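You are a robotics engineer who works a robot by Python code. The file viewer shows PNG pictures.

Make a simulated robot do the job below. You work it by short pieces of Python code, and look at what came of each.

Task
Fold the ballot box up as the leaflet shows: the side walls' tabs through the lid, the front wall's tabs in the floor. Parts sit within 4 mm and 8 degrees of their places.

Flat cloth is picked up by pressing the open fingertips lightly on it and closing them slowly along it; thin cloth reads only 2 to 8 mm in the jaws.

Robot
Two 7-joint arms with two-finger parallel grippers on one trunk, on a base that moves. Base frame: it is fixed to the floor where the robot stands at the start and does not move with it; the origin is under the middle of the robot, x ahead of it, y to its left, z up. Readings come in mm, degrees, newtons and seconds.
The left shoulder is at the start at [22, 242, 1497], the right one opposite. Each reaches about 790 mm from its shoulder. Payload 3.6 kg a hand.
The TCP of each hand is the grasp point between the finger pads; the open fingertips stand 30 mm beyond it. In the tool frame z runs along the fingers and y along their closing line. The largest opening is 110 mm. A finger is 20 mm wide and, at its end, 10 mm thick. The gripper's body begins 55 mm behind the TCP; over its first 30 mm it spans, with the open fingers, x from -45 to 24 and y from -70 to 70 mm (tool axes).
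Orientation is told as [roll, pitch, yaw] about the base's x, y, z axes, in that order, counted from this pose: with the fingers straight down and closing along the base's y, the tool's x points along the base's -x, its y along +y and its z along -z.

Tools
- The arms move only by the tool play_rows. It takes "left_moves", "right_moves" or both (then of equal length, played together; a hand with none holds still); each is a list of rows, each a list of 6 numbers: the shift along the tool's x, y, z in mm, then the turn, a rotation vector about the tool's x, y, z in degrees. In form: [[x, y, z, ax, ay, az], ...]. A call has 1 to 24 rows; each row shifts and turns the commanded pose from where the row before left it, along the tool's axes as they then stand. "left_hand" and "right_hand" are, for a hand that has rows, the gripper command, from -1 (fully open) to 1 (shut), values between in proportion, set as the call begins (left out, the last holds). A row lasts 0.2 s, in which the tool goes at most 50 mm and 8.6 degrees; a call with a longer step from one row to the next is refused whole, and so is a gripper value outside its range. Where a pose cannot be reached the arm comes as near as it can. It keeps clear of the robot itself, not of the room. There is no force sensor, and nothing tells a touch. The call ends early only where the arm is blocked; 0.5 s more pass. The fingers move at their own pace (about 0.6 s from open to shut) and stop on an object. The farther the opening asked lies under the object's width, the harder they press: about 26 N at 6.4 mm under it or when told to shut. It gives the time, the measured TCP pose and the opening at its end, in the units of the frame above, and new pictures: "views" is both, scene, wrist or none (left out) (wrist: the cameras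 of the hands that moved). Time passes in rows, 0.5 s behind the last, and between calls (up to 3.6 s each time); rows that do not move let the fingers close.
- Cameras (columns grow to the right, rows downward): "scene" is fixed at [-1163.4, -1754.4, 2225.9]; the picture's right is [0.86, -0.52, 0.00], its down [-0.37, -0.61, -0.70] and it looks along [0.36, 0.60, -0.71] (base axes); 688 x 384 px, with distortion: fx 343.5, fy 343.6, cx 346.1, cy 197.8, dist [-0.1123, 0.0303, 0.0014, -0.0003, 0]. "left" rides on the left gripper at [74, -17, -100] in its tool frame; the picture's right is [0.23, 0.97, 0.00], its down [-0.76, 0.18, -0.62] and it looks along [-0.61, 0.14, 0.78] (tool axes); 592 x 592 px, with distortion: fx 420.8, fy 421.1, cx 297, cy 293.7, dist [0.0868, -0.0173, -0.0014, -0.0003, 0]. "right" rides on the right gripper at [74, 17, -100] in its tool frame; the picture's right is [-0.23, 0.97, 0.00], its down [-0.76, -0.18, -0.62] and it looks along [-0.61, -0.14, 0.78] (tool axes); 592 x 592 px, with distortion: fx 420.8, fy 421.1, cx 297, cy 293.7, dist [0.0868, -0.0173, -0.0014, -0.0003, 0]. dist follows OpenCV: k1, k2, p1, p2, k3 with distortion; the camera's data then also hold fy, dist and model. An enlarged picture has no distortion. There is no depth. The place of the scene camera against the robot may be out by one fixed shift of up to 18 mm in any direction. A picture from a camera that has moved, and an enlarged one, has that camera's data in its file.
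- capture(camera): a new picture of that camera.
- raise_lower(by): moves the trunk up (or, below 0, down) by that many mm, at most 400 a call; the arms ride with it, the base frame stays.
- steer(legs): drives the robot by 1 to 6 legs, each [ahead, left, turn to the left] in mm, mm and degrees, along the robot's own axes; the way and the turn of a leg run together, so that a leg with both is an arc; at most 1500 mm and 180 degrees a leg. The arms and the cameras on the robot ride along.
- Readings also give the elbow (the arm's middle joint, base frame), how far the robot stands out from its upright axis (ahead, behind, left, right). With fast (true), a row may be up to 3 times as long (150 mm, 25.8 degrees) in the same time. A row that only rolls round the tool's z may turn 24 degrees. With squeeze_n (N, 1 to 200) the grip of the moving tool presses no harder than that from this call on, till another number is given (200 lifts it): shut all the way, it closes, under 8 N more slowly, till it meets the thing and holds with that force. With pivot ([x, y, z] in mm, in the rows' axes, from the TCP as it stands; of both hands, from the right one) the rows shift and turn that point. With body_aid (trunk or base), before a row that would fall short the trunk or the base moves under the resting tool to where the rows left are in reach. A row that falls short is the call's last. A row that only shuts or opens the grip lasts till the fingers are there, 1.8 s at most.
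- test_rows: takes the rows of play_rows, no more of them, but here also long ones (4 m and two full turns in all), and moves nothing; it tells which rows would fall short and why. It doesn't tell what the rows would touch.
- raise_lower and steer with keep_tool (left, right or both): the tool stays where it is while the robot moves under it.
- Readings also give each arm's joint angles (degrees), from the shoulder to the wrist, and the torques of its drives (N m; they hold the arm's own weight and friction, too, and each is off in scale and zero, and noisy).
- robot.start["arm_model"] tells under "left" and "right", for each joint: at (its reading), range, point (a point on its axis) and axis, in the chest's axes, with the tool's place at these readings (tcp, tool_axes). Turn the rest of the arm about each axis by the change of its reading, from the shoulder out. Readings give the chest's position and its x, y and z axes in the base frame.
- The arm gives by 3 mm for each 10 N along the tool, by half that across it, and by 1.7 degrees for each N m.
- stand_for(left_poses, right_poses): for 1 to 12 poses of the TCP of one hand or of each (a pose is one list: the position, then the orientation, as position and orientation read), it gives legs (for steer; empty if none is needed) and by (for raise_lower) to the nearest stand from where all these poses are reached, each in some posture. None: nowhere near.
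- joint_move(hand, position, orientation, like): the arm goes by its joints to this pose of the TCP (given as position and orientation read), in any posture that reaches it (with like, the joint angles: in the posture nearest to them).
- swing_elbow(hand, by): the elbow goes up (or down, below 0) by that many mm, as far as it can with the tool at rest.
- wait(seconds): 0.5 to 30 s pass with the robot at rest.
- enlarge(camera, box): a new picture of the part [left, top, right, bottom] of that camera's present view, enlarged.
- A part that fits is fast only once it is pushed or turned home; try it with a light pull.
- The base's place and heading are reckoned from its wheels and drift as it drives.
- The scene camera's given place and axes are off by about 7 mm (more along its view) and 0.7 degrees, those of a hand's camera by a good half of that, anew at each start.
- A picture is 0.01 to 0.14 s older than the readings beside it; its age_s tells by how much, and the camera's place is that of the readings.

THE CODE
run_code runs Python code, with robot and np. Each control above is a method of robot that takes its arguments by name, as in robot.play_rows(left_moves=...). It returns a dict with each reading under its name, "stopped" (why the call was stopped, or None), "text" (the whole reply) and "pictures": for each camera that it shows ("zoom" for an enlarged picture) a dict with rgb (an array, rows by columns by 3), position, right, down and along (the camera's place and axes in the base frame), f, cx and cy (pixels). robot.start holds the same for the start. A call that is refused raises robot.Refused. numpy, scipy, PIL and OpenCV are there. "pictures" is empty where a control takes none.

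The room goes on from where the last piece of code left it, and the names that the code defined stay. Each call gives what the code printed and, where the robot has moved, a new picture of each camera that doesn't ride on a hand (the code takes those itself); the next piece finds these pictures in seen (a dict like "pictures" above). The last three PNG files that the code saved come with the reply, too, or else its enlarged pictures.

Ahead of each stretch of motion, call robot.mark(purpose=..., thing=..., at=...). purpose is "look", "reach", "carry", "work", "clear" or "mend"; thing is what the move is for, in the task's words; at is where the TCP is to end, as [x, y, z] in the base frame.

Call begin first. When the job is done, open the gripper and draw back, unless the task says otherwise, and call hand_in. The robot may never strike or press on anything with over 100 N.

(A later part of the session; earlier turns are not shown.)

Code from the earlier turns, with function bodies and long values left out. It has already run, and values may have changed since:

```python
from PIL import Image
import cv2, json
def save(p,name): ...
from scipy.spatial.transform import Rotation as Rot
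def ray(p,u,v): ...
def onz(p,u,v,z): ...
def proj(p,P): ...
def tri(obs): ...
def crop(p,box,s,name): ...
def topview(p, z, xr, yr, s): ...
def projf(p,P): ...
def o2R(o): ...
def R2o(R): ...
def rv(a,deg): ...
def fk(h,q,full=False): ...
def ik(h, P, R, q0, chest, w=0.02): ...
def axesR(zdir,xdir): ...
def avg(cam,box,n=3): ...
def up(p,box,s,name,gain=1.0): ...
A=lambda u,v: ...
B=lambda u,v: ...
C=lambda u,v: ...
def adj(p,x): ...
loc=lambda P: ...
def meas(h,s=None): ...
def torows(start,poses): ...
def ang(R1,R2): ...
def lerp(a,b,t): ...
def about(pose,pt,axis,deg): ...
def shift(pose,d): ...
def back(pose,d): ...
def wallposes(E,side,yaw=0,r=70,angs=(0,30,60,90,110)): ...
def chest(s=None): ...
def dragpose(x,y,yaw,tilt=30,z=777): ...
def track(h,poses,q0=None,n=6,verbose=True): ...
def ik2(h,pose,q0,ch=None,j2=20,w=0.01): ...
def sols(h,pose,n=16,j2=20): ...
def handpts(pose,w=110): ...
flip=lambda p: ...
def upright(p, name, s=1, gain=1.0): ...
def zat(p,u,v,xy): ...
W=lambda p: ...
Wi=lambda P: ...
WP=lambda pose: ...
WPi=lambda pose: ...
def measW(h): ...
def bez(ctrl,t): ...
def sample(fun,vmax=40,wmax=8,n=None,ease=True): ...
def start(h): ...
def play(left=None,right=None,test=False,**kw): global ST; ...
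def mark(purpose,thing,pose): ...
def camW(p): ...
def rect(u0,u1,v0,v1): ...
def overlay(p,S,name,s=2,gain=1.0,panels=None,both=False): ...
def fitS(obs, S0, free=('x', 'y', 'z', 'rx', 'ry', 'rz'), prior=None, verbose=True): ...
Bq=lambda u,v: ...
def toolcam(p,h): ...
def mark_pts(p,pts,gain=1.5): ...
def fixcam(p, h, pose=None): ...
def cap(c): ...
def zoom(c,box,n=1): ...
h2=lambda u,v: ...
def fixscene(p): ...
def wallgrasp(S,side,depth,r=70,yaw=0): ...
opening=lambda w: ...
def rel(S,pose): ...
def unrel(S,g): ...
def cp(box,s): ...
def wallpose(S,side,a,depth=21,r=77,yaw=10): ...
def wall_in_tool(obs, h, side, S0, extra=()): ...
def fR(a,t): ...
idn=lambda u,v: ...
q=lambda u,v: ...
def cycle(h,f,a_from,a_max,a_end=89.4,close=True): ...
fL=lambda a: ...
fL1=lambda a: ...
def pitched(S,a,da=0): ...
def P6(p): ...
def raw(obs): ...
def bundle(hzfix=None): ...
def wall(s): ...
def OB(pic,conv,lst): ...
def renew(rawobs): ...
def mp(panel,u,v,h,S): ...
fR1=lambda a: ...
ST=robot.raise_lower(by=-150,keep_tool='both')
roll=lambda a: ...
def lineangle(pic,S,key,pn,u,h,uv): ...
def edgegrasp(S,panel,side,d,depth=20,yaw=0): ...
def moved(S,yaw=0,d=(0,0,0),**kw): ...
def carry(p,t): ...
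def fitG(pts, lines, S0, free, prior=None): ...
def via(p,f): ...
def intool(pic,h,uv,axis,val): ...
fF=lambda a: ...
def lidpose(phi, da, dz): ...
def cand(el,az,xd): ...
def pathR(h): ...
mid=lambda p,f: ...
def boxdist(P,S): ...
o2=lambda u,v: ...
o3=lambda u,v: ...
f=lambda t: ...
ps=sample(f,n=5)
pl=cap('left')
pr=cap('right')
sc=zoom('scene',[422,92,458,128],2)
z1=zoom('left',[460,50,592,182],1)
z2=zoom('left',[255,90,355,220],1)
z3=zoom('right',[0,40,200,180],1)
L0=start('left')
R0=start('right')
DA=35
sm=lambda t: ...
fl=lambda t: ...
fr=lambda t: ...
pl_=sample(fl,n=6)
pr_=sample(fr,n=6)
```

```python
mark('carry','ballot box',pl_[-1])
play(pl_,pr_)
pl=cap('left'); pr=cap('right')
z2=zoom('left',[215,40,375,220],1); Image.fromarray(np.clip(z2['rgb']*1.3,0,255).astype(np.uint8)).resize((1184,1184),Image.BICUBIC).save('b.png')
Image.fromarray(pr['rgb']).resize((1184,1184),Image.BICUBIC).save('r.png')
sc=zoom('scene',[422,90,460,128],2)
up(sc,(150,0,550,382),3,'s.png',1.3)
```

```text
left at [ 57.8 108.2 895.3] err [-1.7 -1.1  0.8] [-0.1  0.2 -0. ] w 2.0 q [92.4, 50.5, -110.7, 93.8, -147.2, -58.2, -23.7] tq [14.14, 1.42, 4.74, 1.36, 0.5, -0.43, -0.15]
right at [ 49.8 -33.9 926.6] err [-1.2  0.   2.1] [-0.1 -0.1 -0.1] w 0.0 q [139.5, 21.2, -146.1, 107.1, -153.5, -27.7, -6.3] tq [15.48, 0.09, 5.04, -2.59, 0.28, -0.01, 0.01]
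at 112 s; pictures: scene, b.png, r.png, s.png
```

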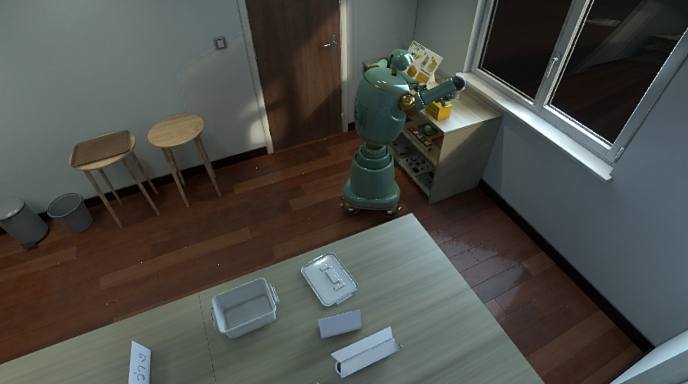

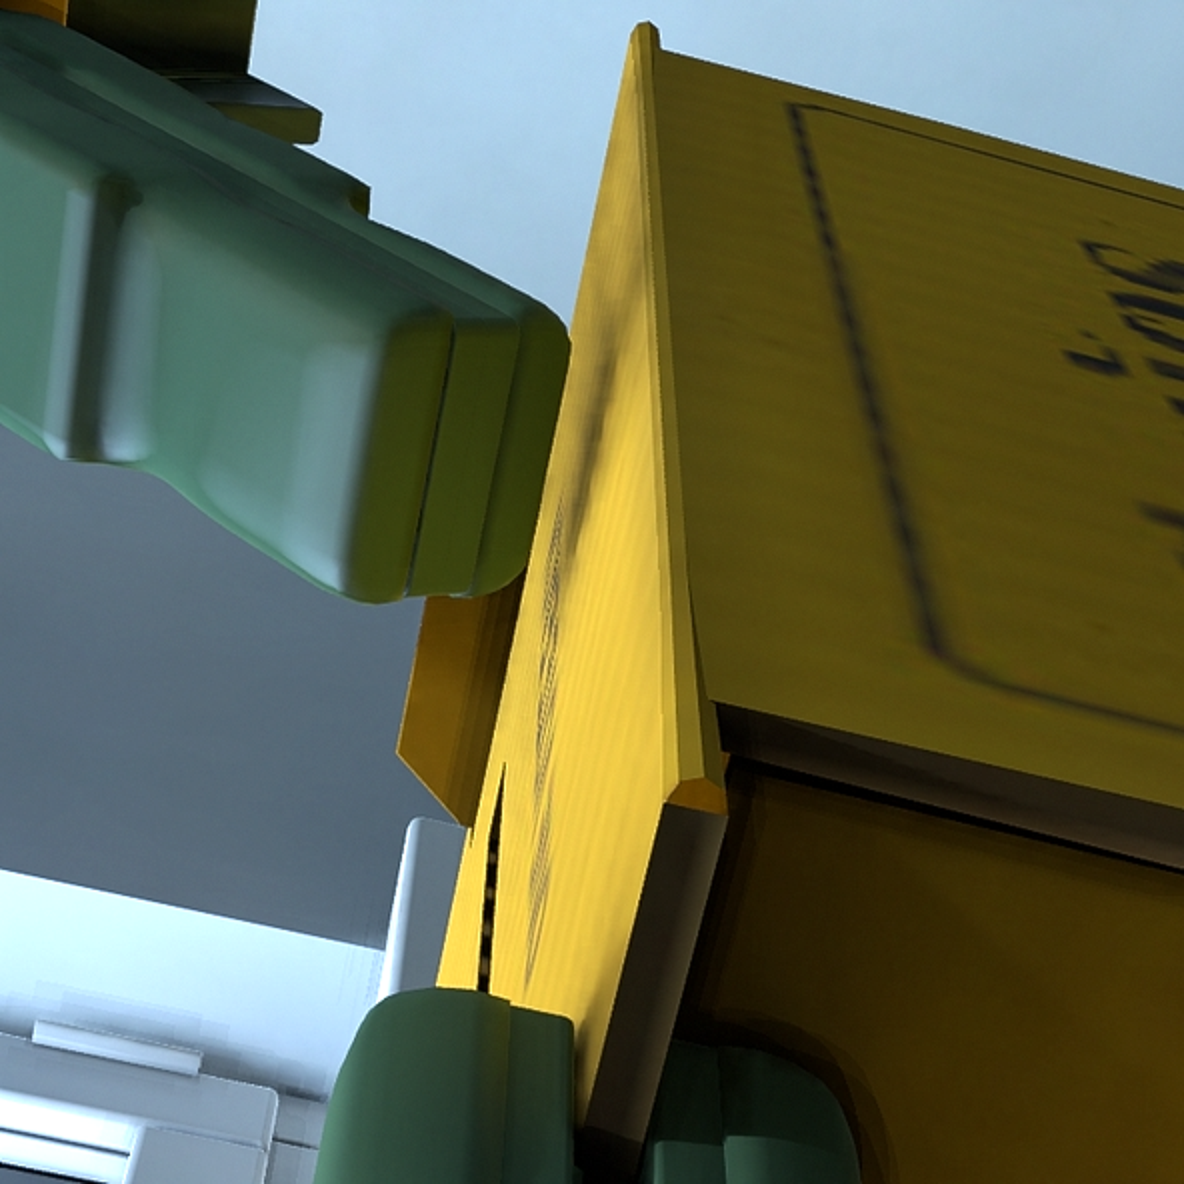

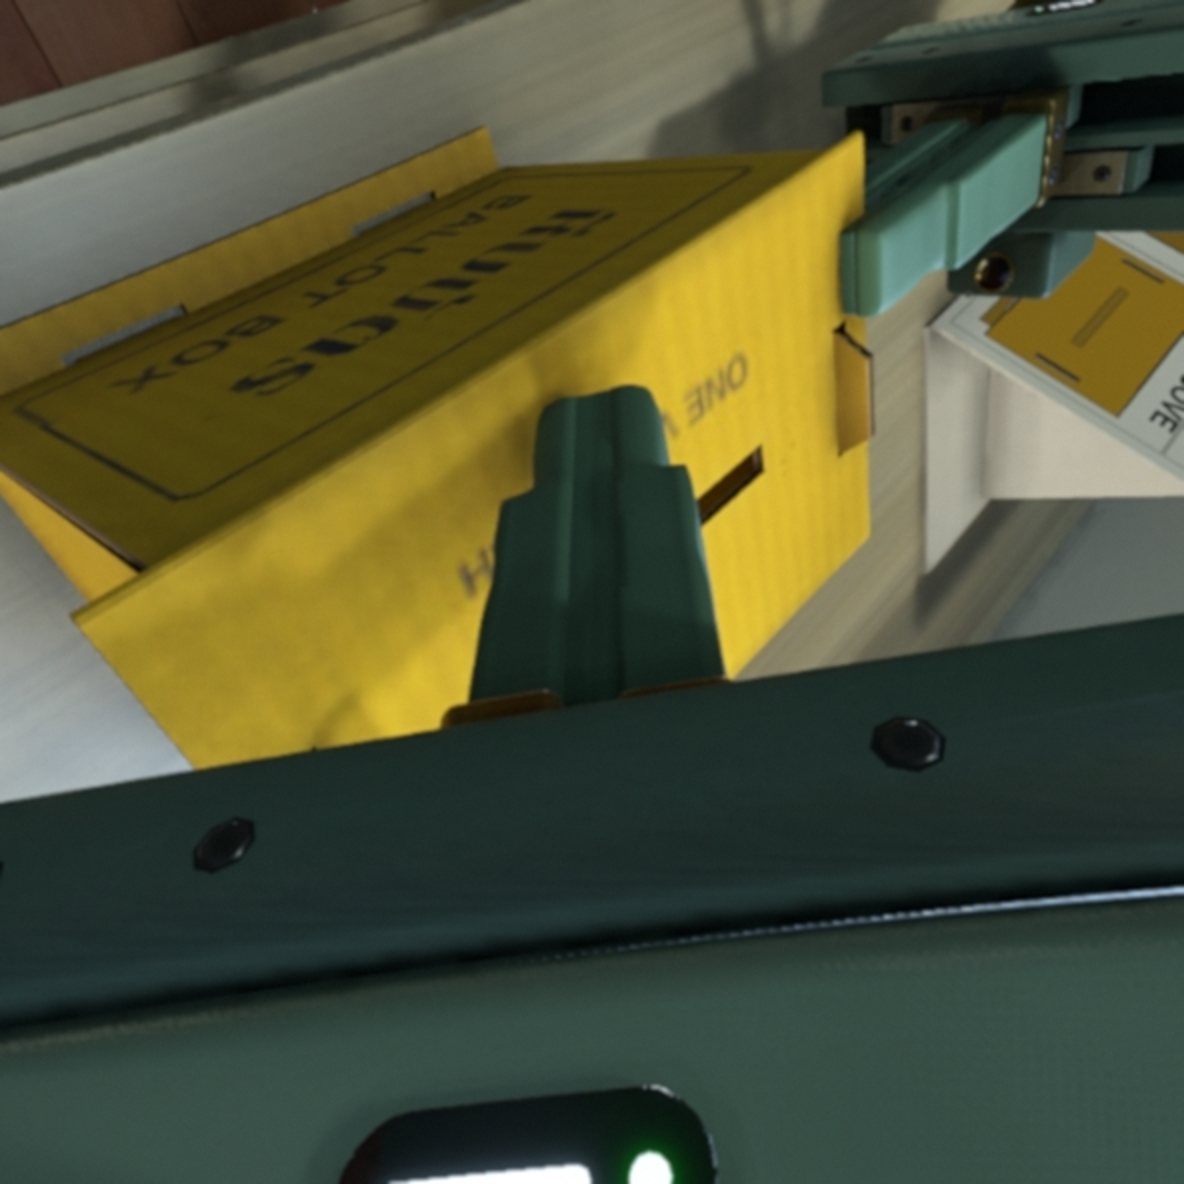

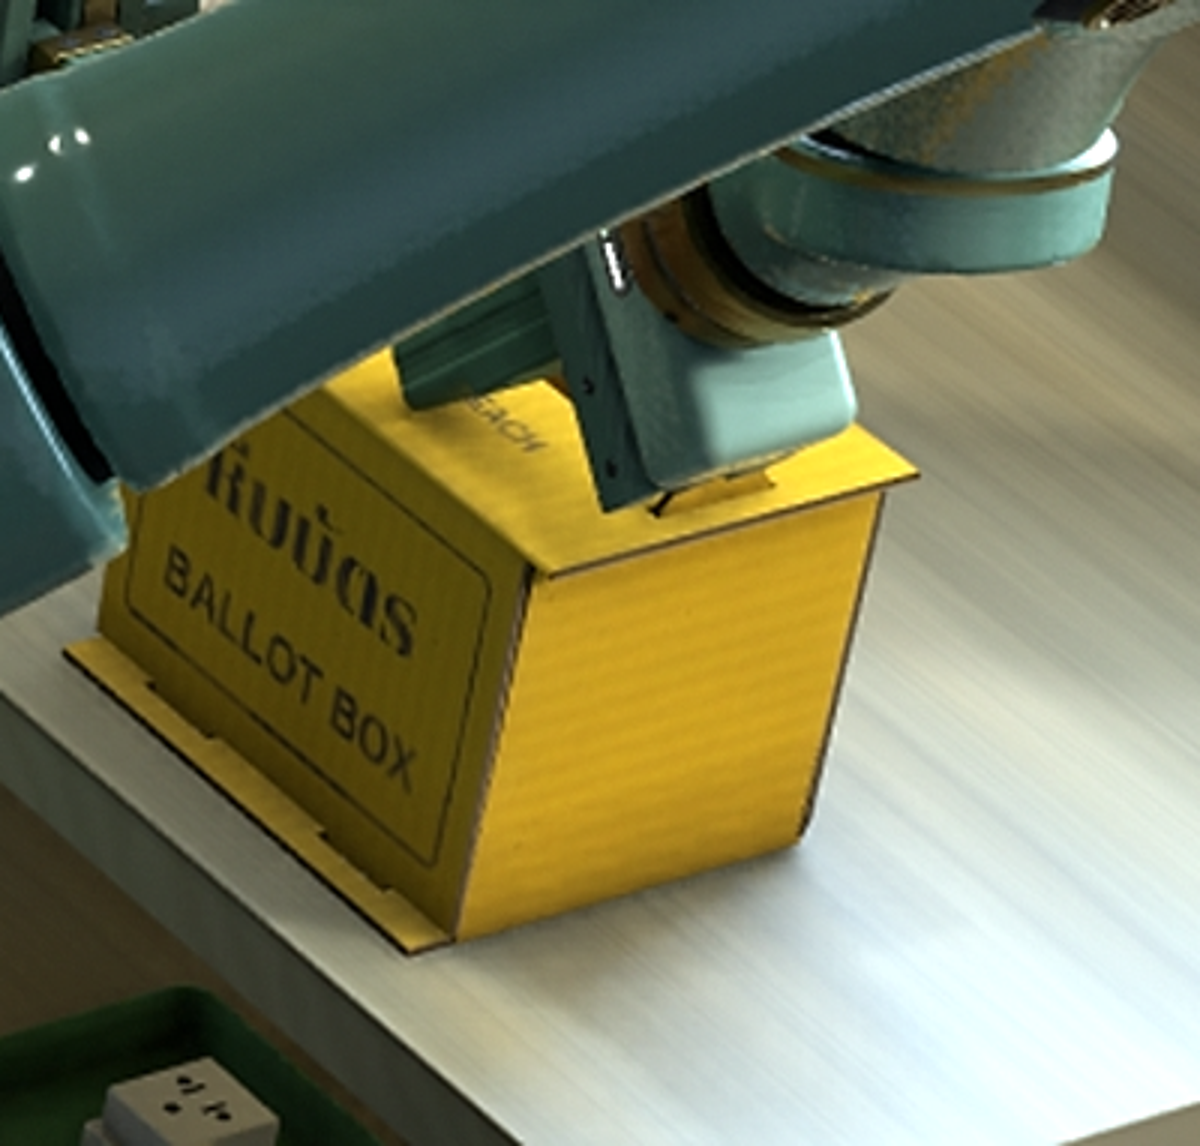

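```python
R0=start('right'); L0=start('left')
pr_=[shift(R0,[0,0,-d]) for d in (2.5,4.5,6.0,7.0,7.0)]
pl_=[shift(L0,[0,0,-d]) for d in (0,0.3,0.6,0.8,0.8)]
mark('work','lid of the ballot box',pr_[-1])
play(pl_,pr_)
z2=zoom('left',[215,40,375,220],1); Image.fromarray(np.clip(z2['rgb']*1.3,0,255).astype(np.uint8)).resize((1184,1184),Image.BICUBIC).save('b.png')
z1=zoom('left',[460,50,592,182],1); Image.fromarray(np.clip(z1['rgb']*1.6,0,255).astype(np.uint8)).resize((1184,1184),Image.BICUBIC).save('a.png')
sc=zoom('scene',[422,90,460,128],2)
up(sc,(150,0,550,382),3,'s.png',1.3)
```

```text
left at [ 58.4 109.3 894.6] err [-1.2 -0.   0.9] [-0.2  0.3 -0. ] w 2.0 q [92.2, 50.3, -110.6, 93.4, -146.9, -58.4, -23.6] tq [12.14, 1.07, 3.59, 1.77, -0.07, -0.8, -0.29]
right at [ 51.1 -32.8 924.4] err [0.1 1.2 6.9] [0.  0.  0.1] w 0.0 q [138.6, 21.1, -145.9, 106.6, -153.4, -27.7, -6.7] tq [12.79, 0.09, 3.0, -3.72, 0.02, 0.55, 0.01]
at 113 s; pictures: scene, b.png, a.png, s.png
```

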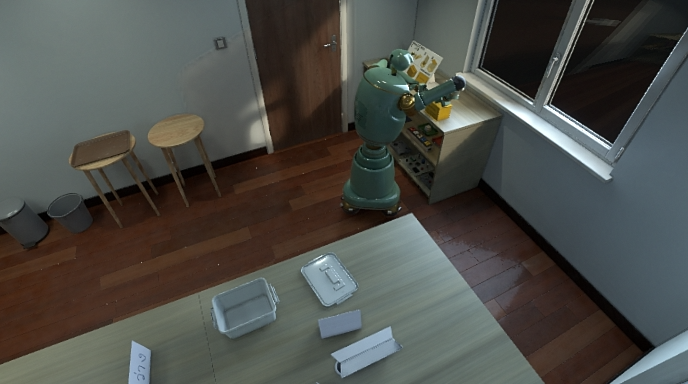

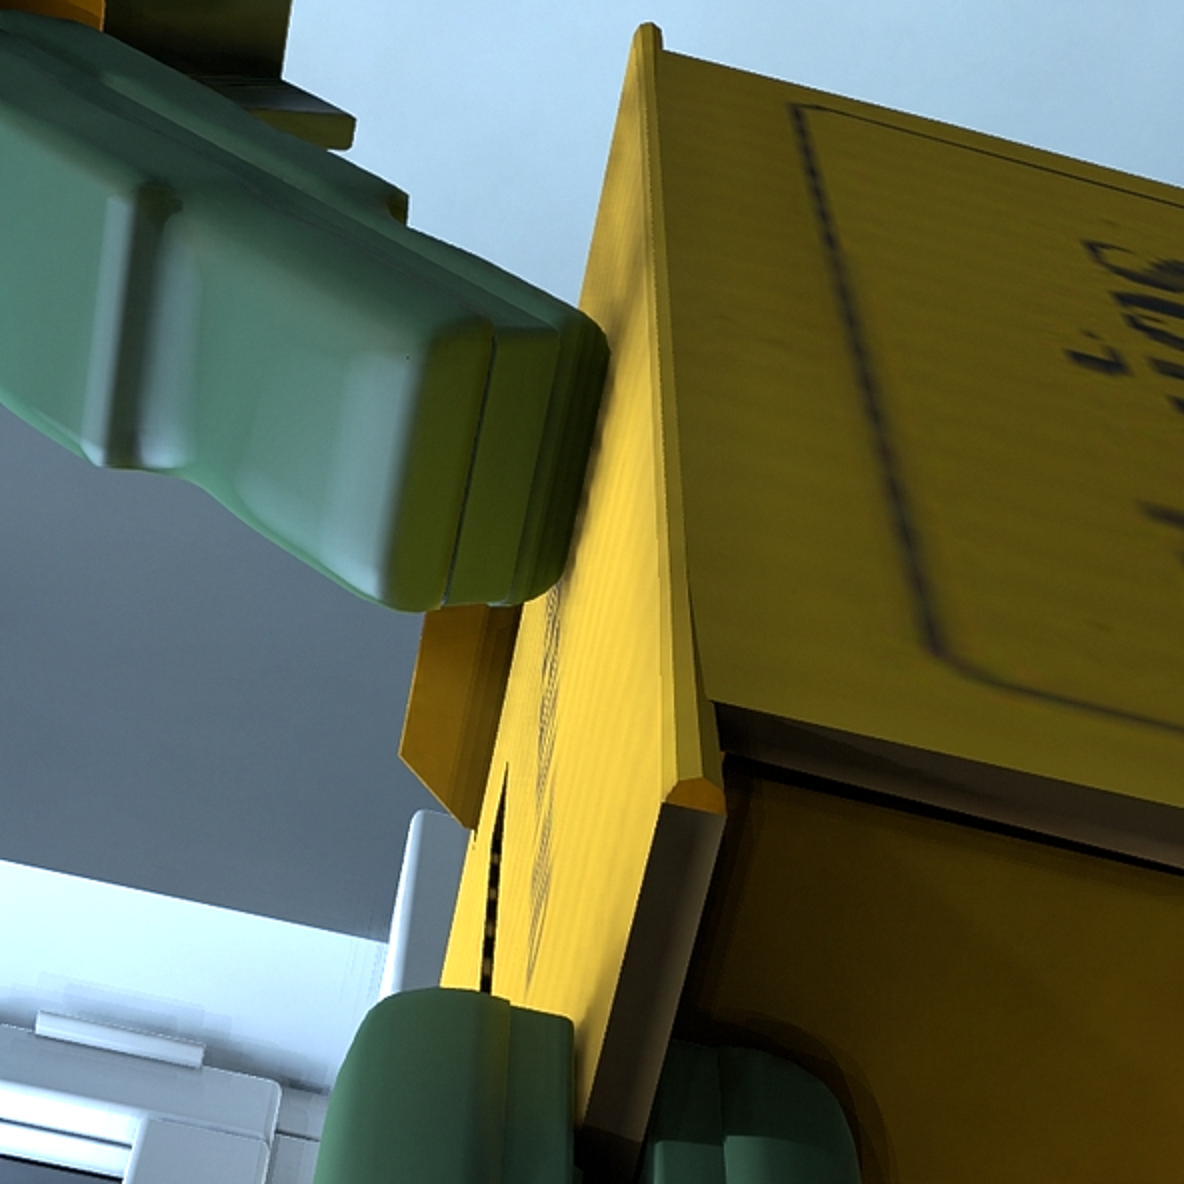

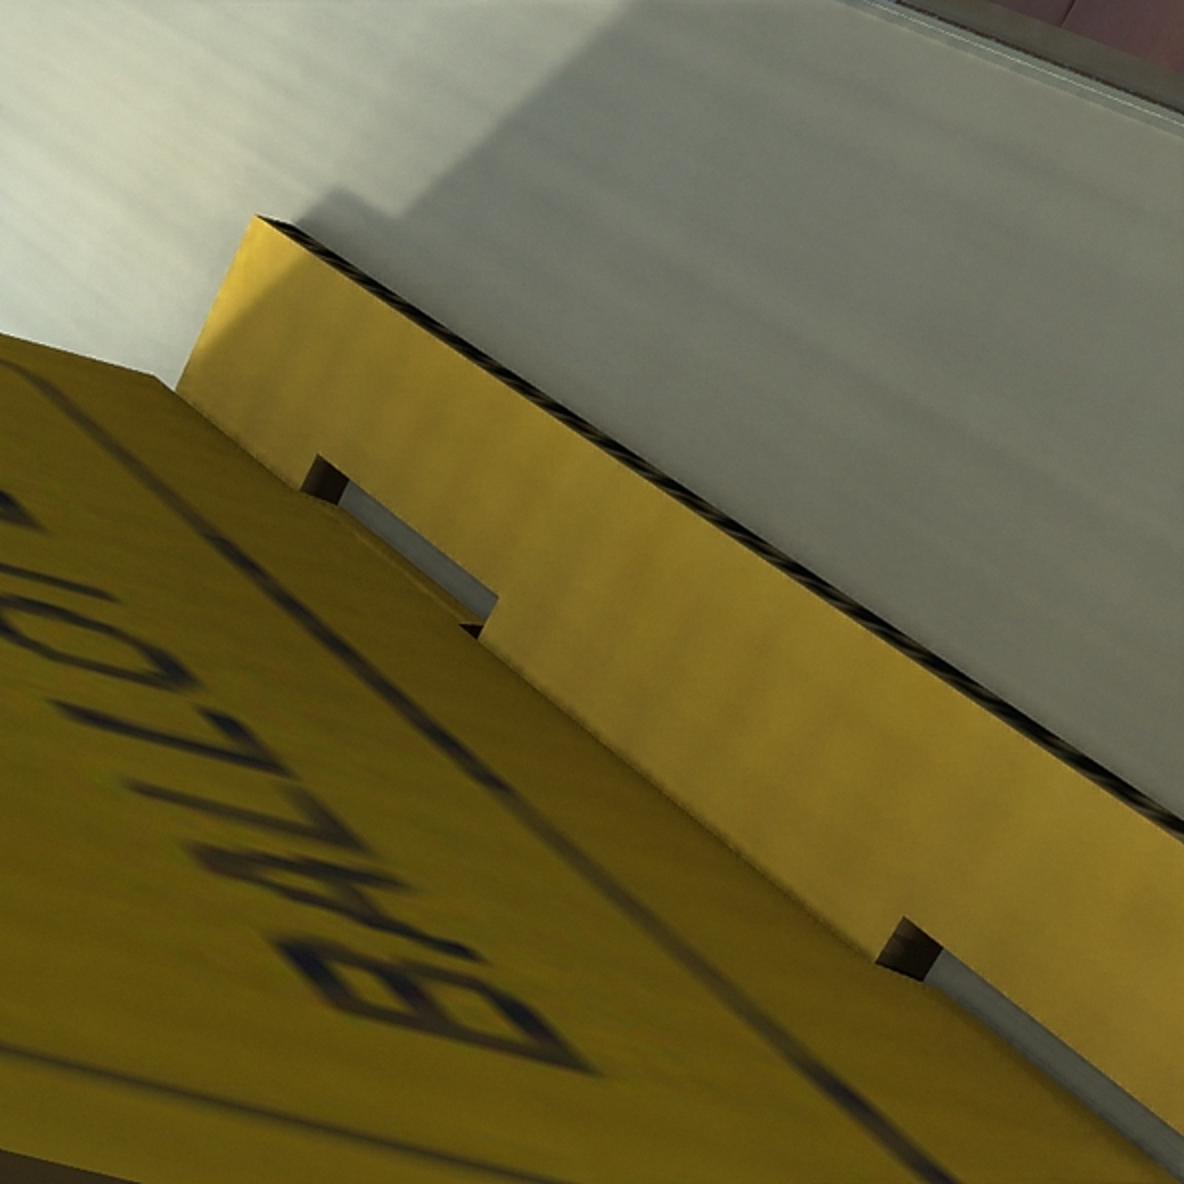

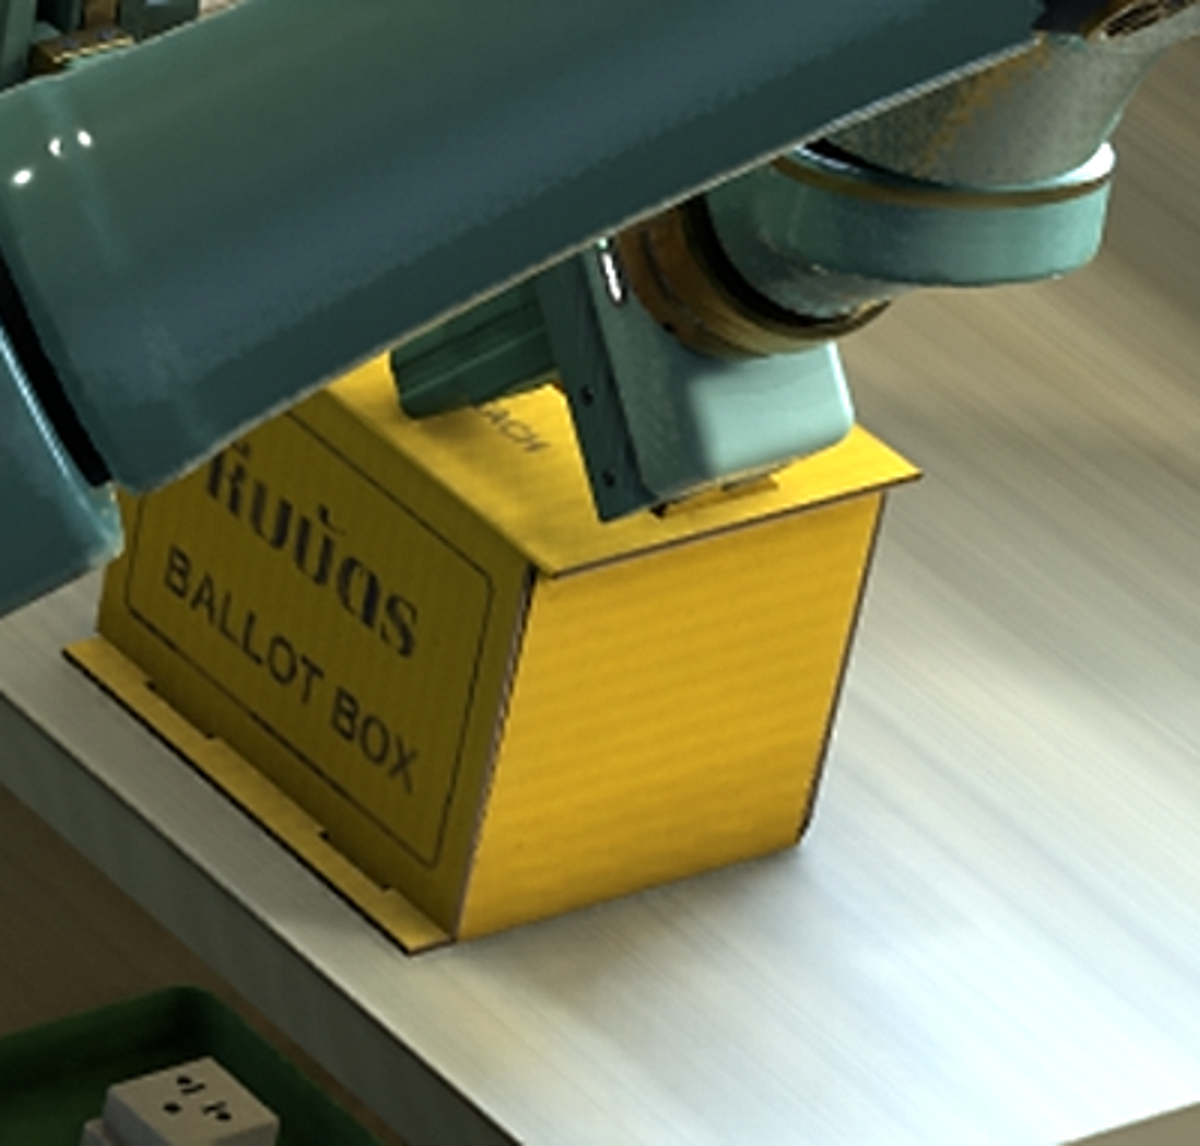

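```python
R0=start('right'); L0=start('left')
pl_=[L0,L0]+[back(L0,d) for d in (8,24,42,55,60)]
pr_=[R0,R0,R0]+[shift(R0,[0,0,d]) for d in (2,6,11,15)]
mark('clear','ballot box',pl_[-1])
play(pl_,pr_,left_hand=opening(30))
pl=cap('left'); pr=cap('right')
Image.fromarray(np.clip(pl['rgb']*1.3,0,255).astype(np.uint8)).resize((1184,1184),Image.BICUBIC).save('l.png')
Image.fromarray(pr['rgb']).resize((1184,1184),Image.BICUBIC).save('r.png')
sc=zoom('scene',[422,90,460,128],2)
up(sc,(150,0,550,382),3,'s.png',1.3)
```

```text
left at [ 57.7 170.5 894.8] err [-1.9  1.2  1.1] [-0.1  0.2  0.1] w 30.2 q [92.8, 56.4, -111.6, 90.2, -147.0, -69.0, -17.9] tq [13.22, 0.78, 4.63, 0.66, 0.69, -0.48, -0.01]
right at [ 49.2 -33.6 934.3] err [-1.8  0.3  1.8] [-0.1 -0.1 -0.1] w 0.0 q [140.9, 20.8, -146.3, 107.1, -152.8, -28.6, -5.3] tq [15.35, -0.81, 5.08, -2.92, 0.37, -0.07, 0.03]
at 115 s; pictures: scene, l.png, r.png, s.png
```

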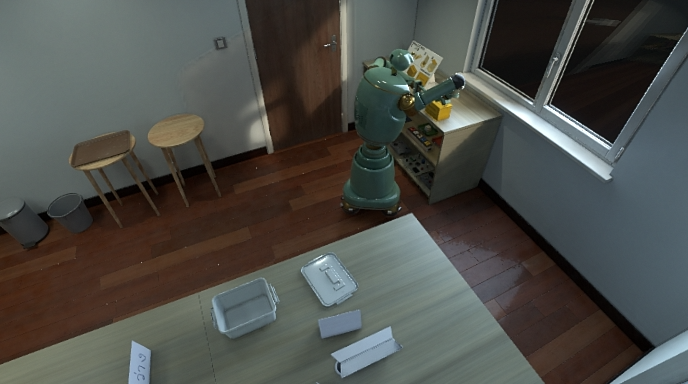

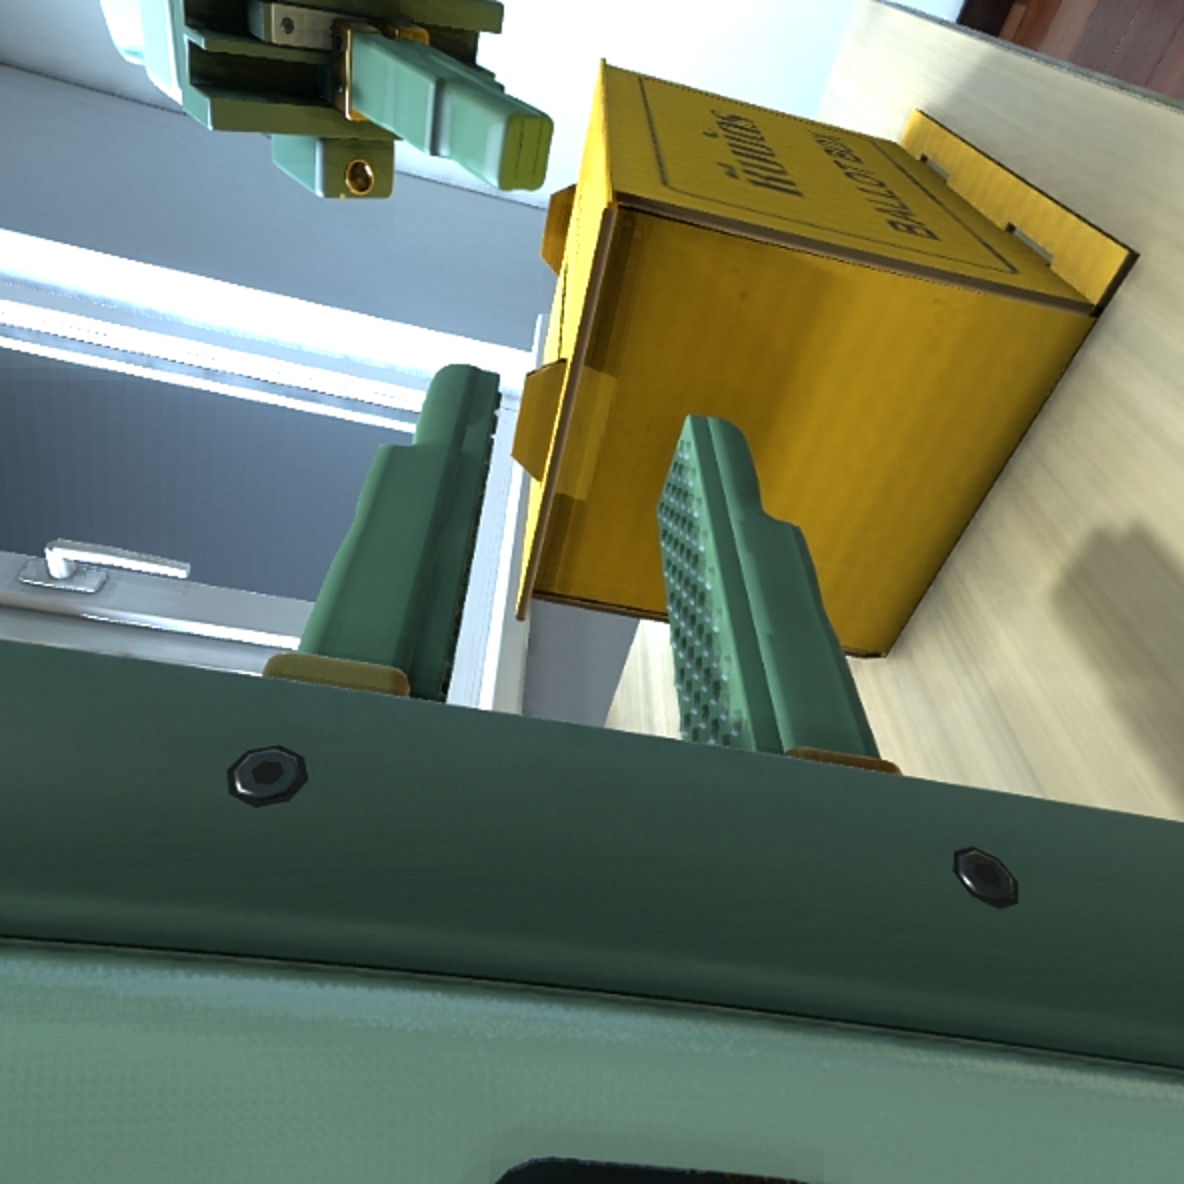

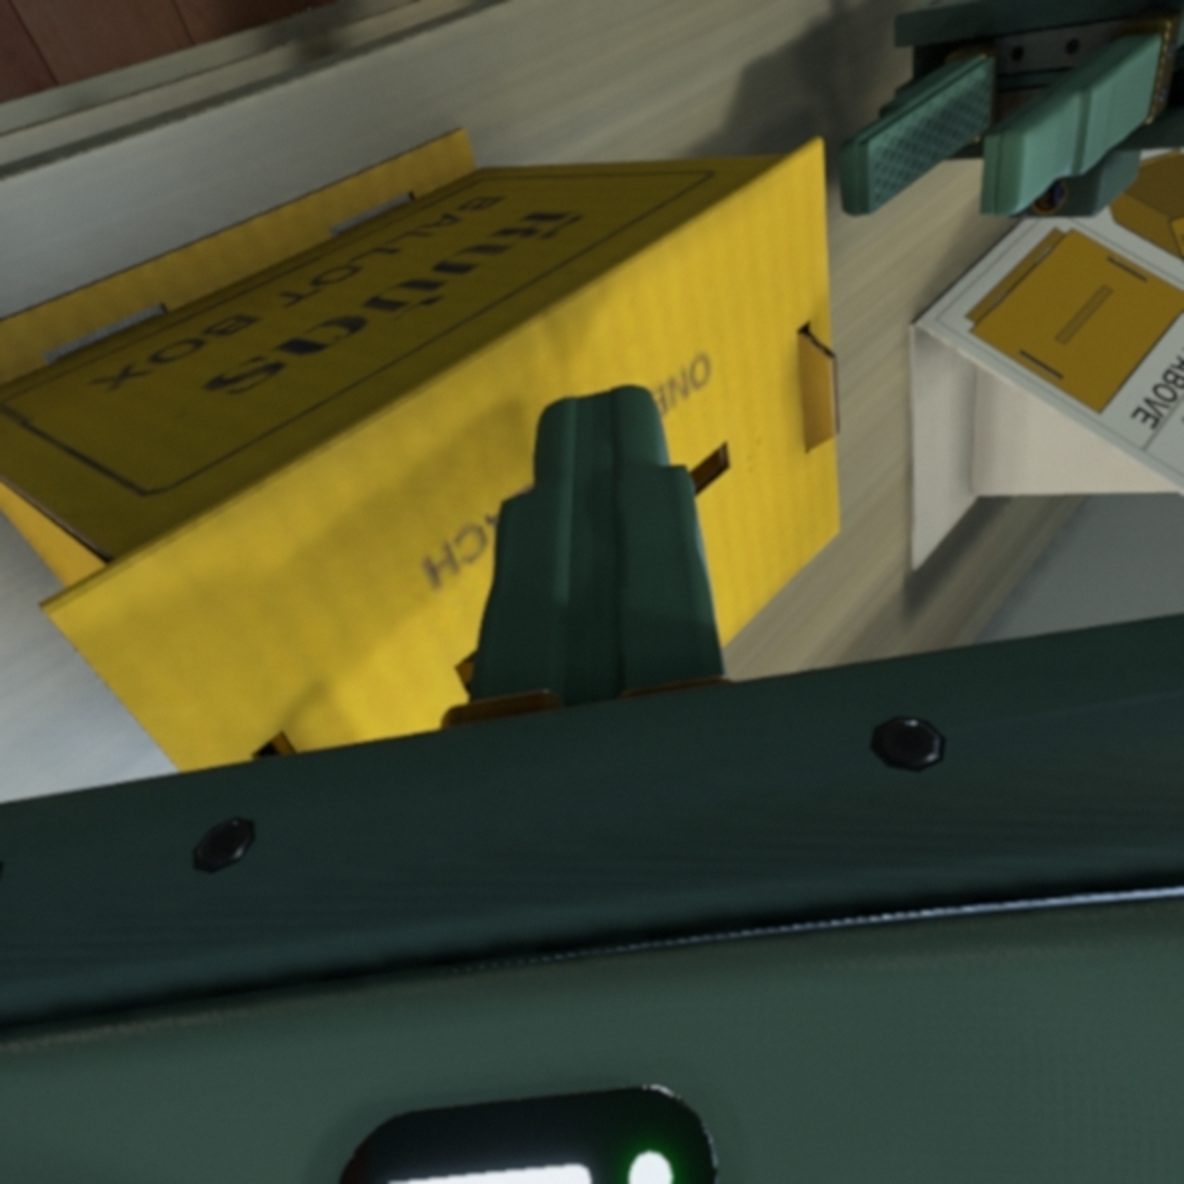

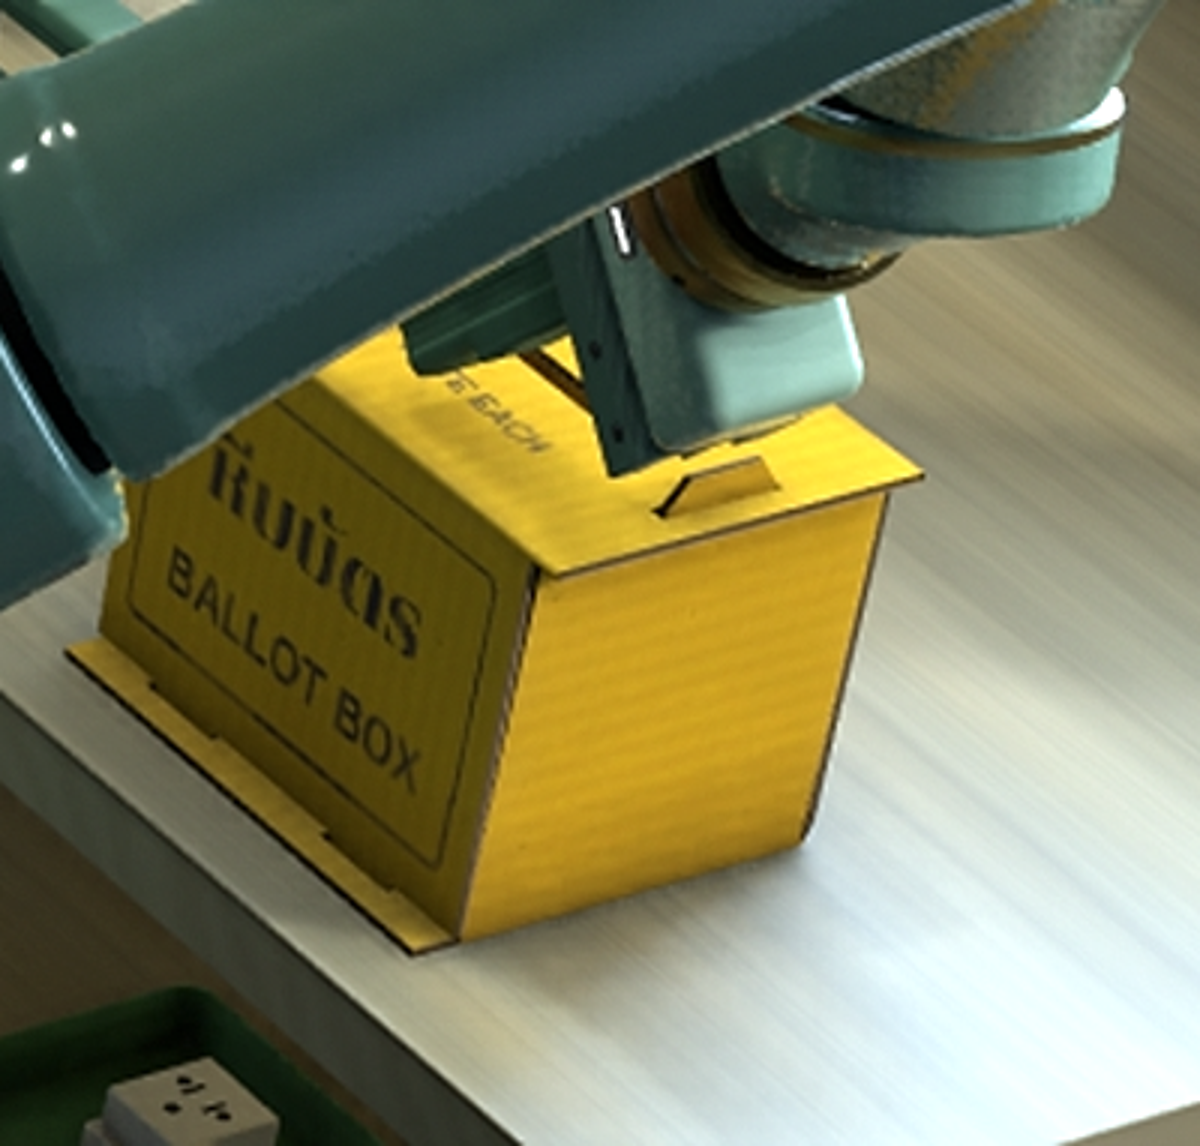

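```python
za=zoom('left',[245,20,375,150],1); zb=zoom('left',[440,40,580,180],1)
robot.wait(seconds=8)
za2=zoom('left',[245,20,375,150],1); zb2=zoom('left',[440,40,580,180],1)
def g(p): return cv2.cvtColor(p['rgb'],cv2.COLOR_RGB2GRAY).astype(np.float32)
print('shift lid',cv2.phaseCorrelate(g(za)[:,150:],g(za2)[:,150:]),'shift foot',cv2.phaseCorrelate(g(zb),g(zb2)))
Image.fromarray(np.clip(np.hstack([za['rgb'],za2['rgb']])*1.5,0,255).astype(np.uint8)).save('a.png')
Image.fromarray(np.clip(zb2['rgb']*1.6,0,255).astype(np.uint8)).resize((1184,1184),Image.BICUBIC).save('b.png')
zc=zoom('left',[235,160,345,330],1)
Image.fromarray(np.clip(zc['rgb']*1.8,0,255).astype(np.uint8)).resize((1184,1184),Image.BICUBIC).save('c.png')
```

```text
shift lid ((-0.20578968366118033, -0.0008161225773051228), 0.987803631817853) shift foot ((1.0533311530405172, -0.25275023151709775), 0.923993883005778)
at 123 s; pictures: scene, a.png, b.png, c.png
```

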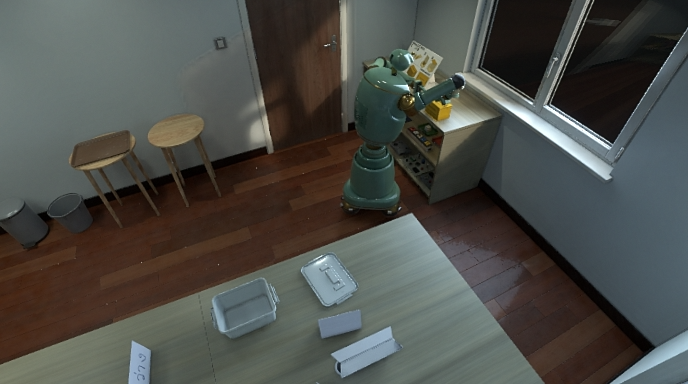

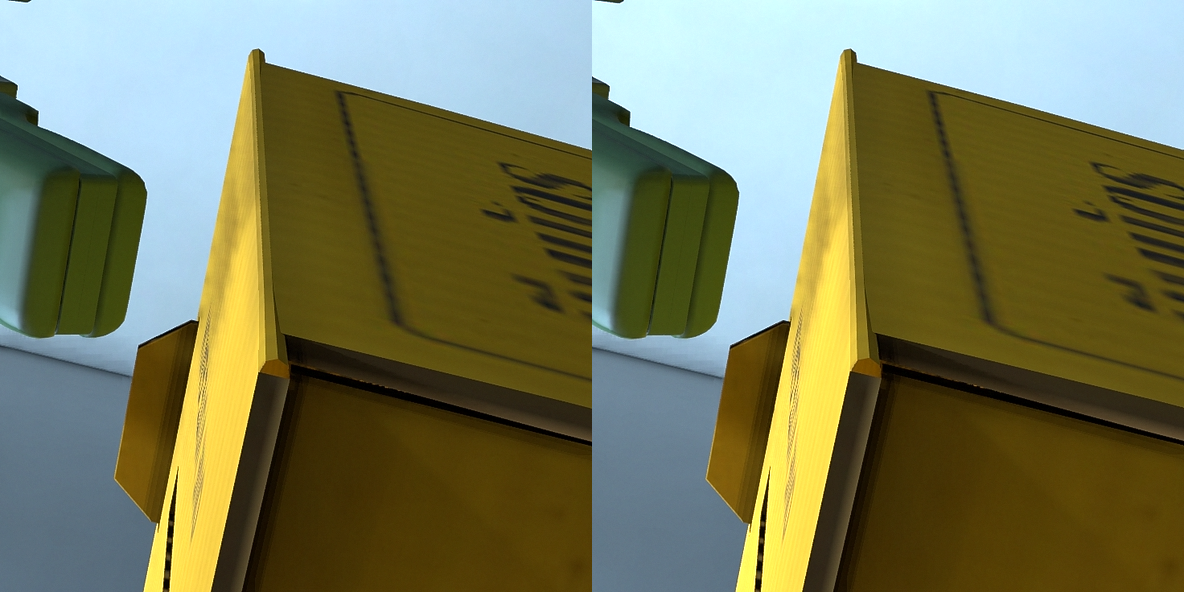

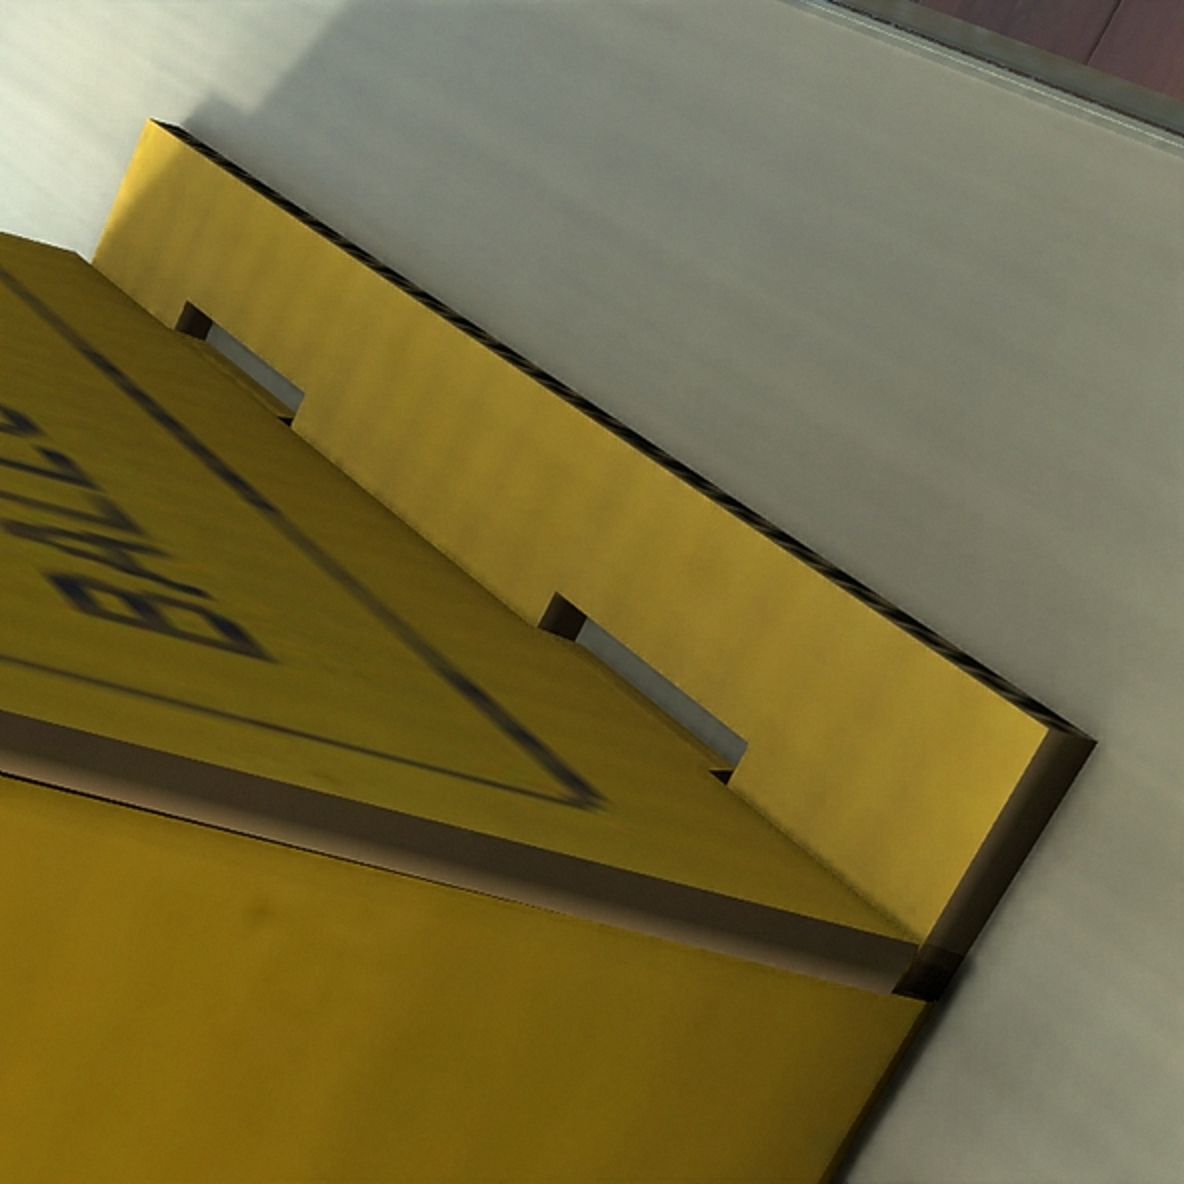

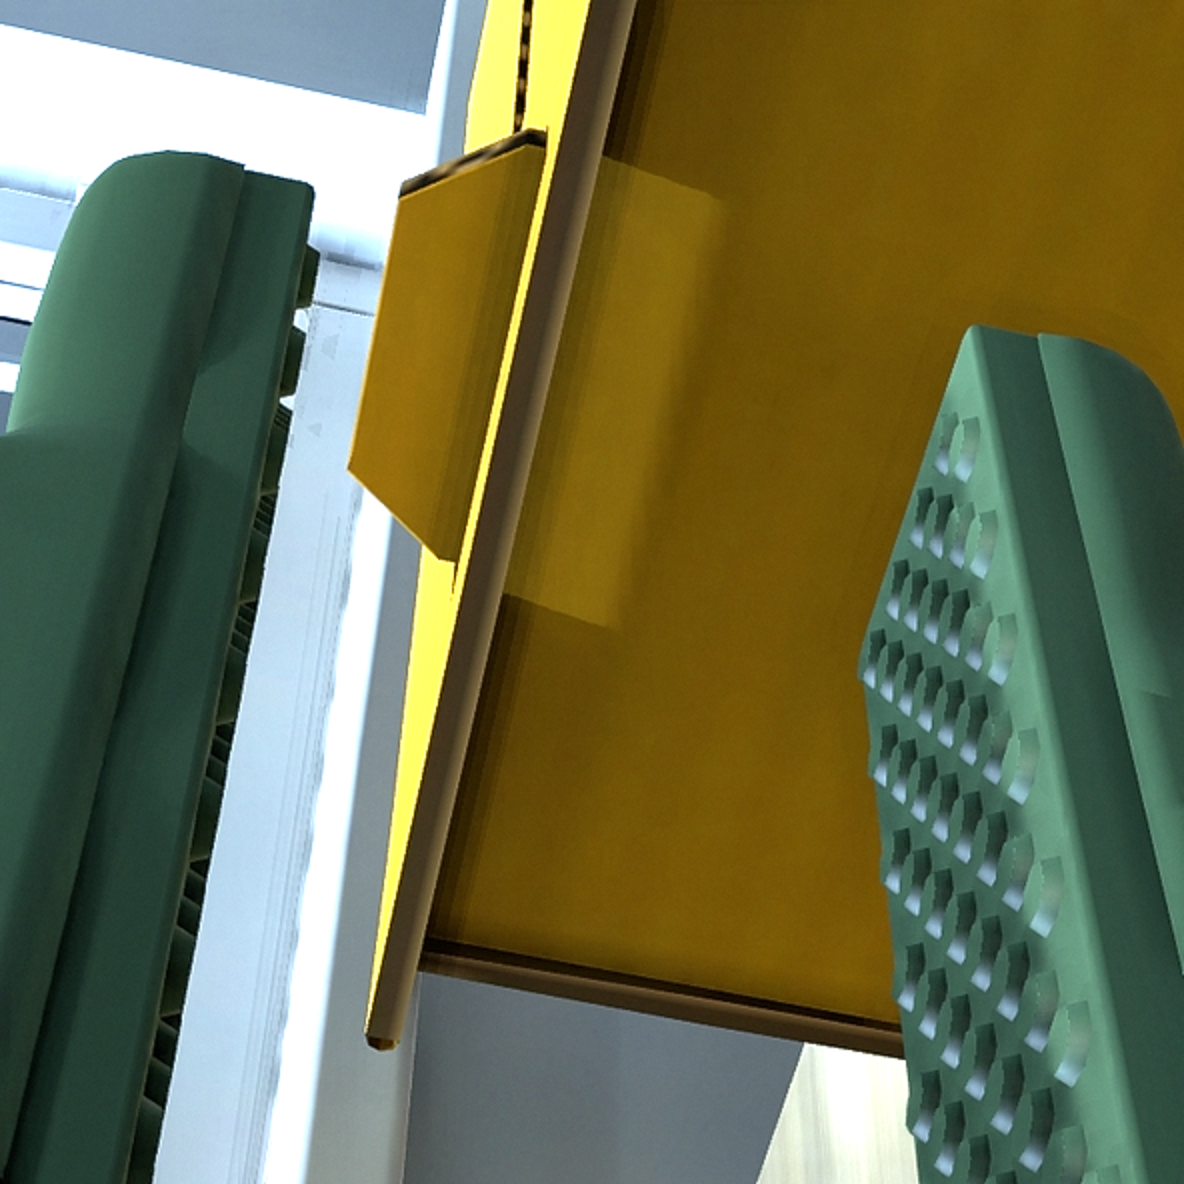

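```python
R0=start('right'); L0=start('left')
pr1=[shift(R0,d) for d in ([0,-2,12],[0,-10,35],[0,-22,58])]
pr2=[shift(R0,d) for d in ([0,-42,78],[0,-66,96],[0,-88,110],[0,-100,116])]
pl1=[shift(L0,d) for d in ([0,5,8],[-3,12,26],[-6,18,46])]
pl2=[shift(L0,d) for d in ([-10,24,68],[-14,28,90],[-18,30,108],[-20,30,116])]
play(pl1+pl2,pr1+pr2,test=True)
```

```text
right hand would fall short: row 6, 7 (row 6: joint 3, 5 at its end (1 is at the shoulder); short by 27.0 mm and 0.0 degrees; another posture of the arm reaches the last pose; with body_aid the robot looks for a place from which the rows are in reach)
at 123 s; pictures: scene
```

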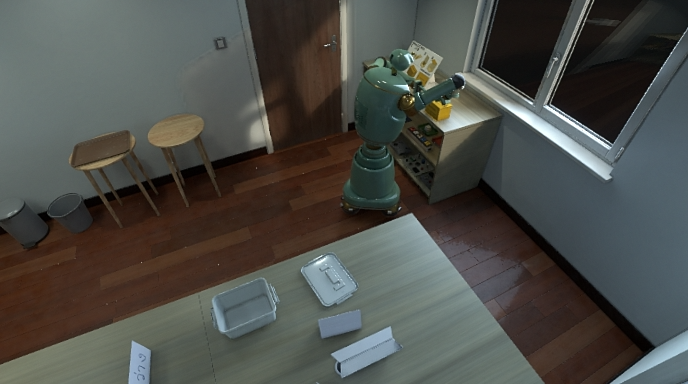

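```python
def rpath(db,dz,da,rx,rz,n=7):
    out=[]
    for t in np.array([0.08,0.25,0.45,0.64,0.8,0.93,1.0]):
        Rm=Rot.from_rotvec([0,0,np.radians(rz*t**1.3)]).as_matrix()@Rot.from_rotvec([np.radians(rx*t**1.3),0,0]).as_matrix()
        out.append((R0[0]+np.array([da*t,db*t**1.8,dz*t]),Rm@R0[1]))
    return out
for args in [(-90,130,0,15,0),(-90,130,0,0,-20),(-90,130,0,15,-15),(-40,130,10,0,0)]:
    print(args); play(pl1+pl2,rpath(*args),test=True)
```

```text
(-90, 130, 0, 15, 0)
every row is in reach
(-90, 130, 0, 0, -20)
right hand would fall short: row 4, 5, 6, 7 (row 4: joint 3, 5 at its end (1 is at the shoulder); short by 11.0 mm and 2.0 degrees; another posture of the arm reaches the last pose; with body_aid the robot looks for a place from which the rows are in reach)
(-90, 130, 0, 15, -15)
every row is in reach
(-40, 130, 10, 0, 0)
every row is in reach
at 123 s; pictures: scene
```

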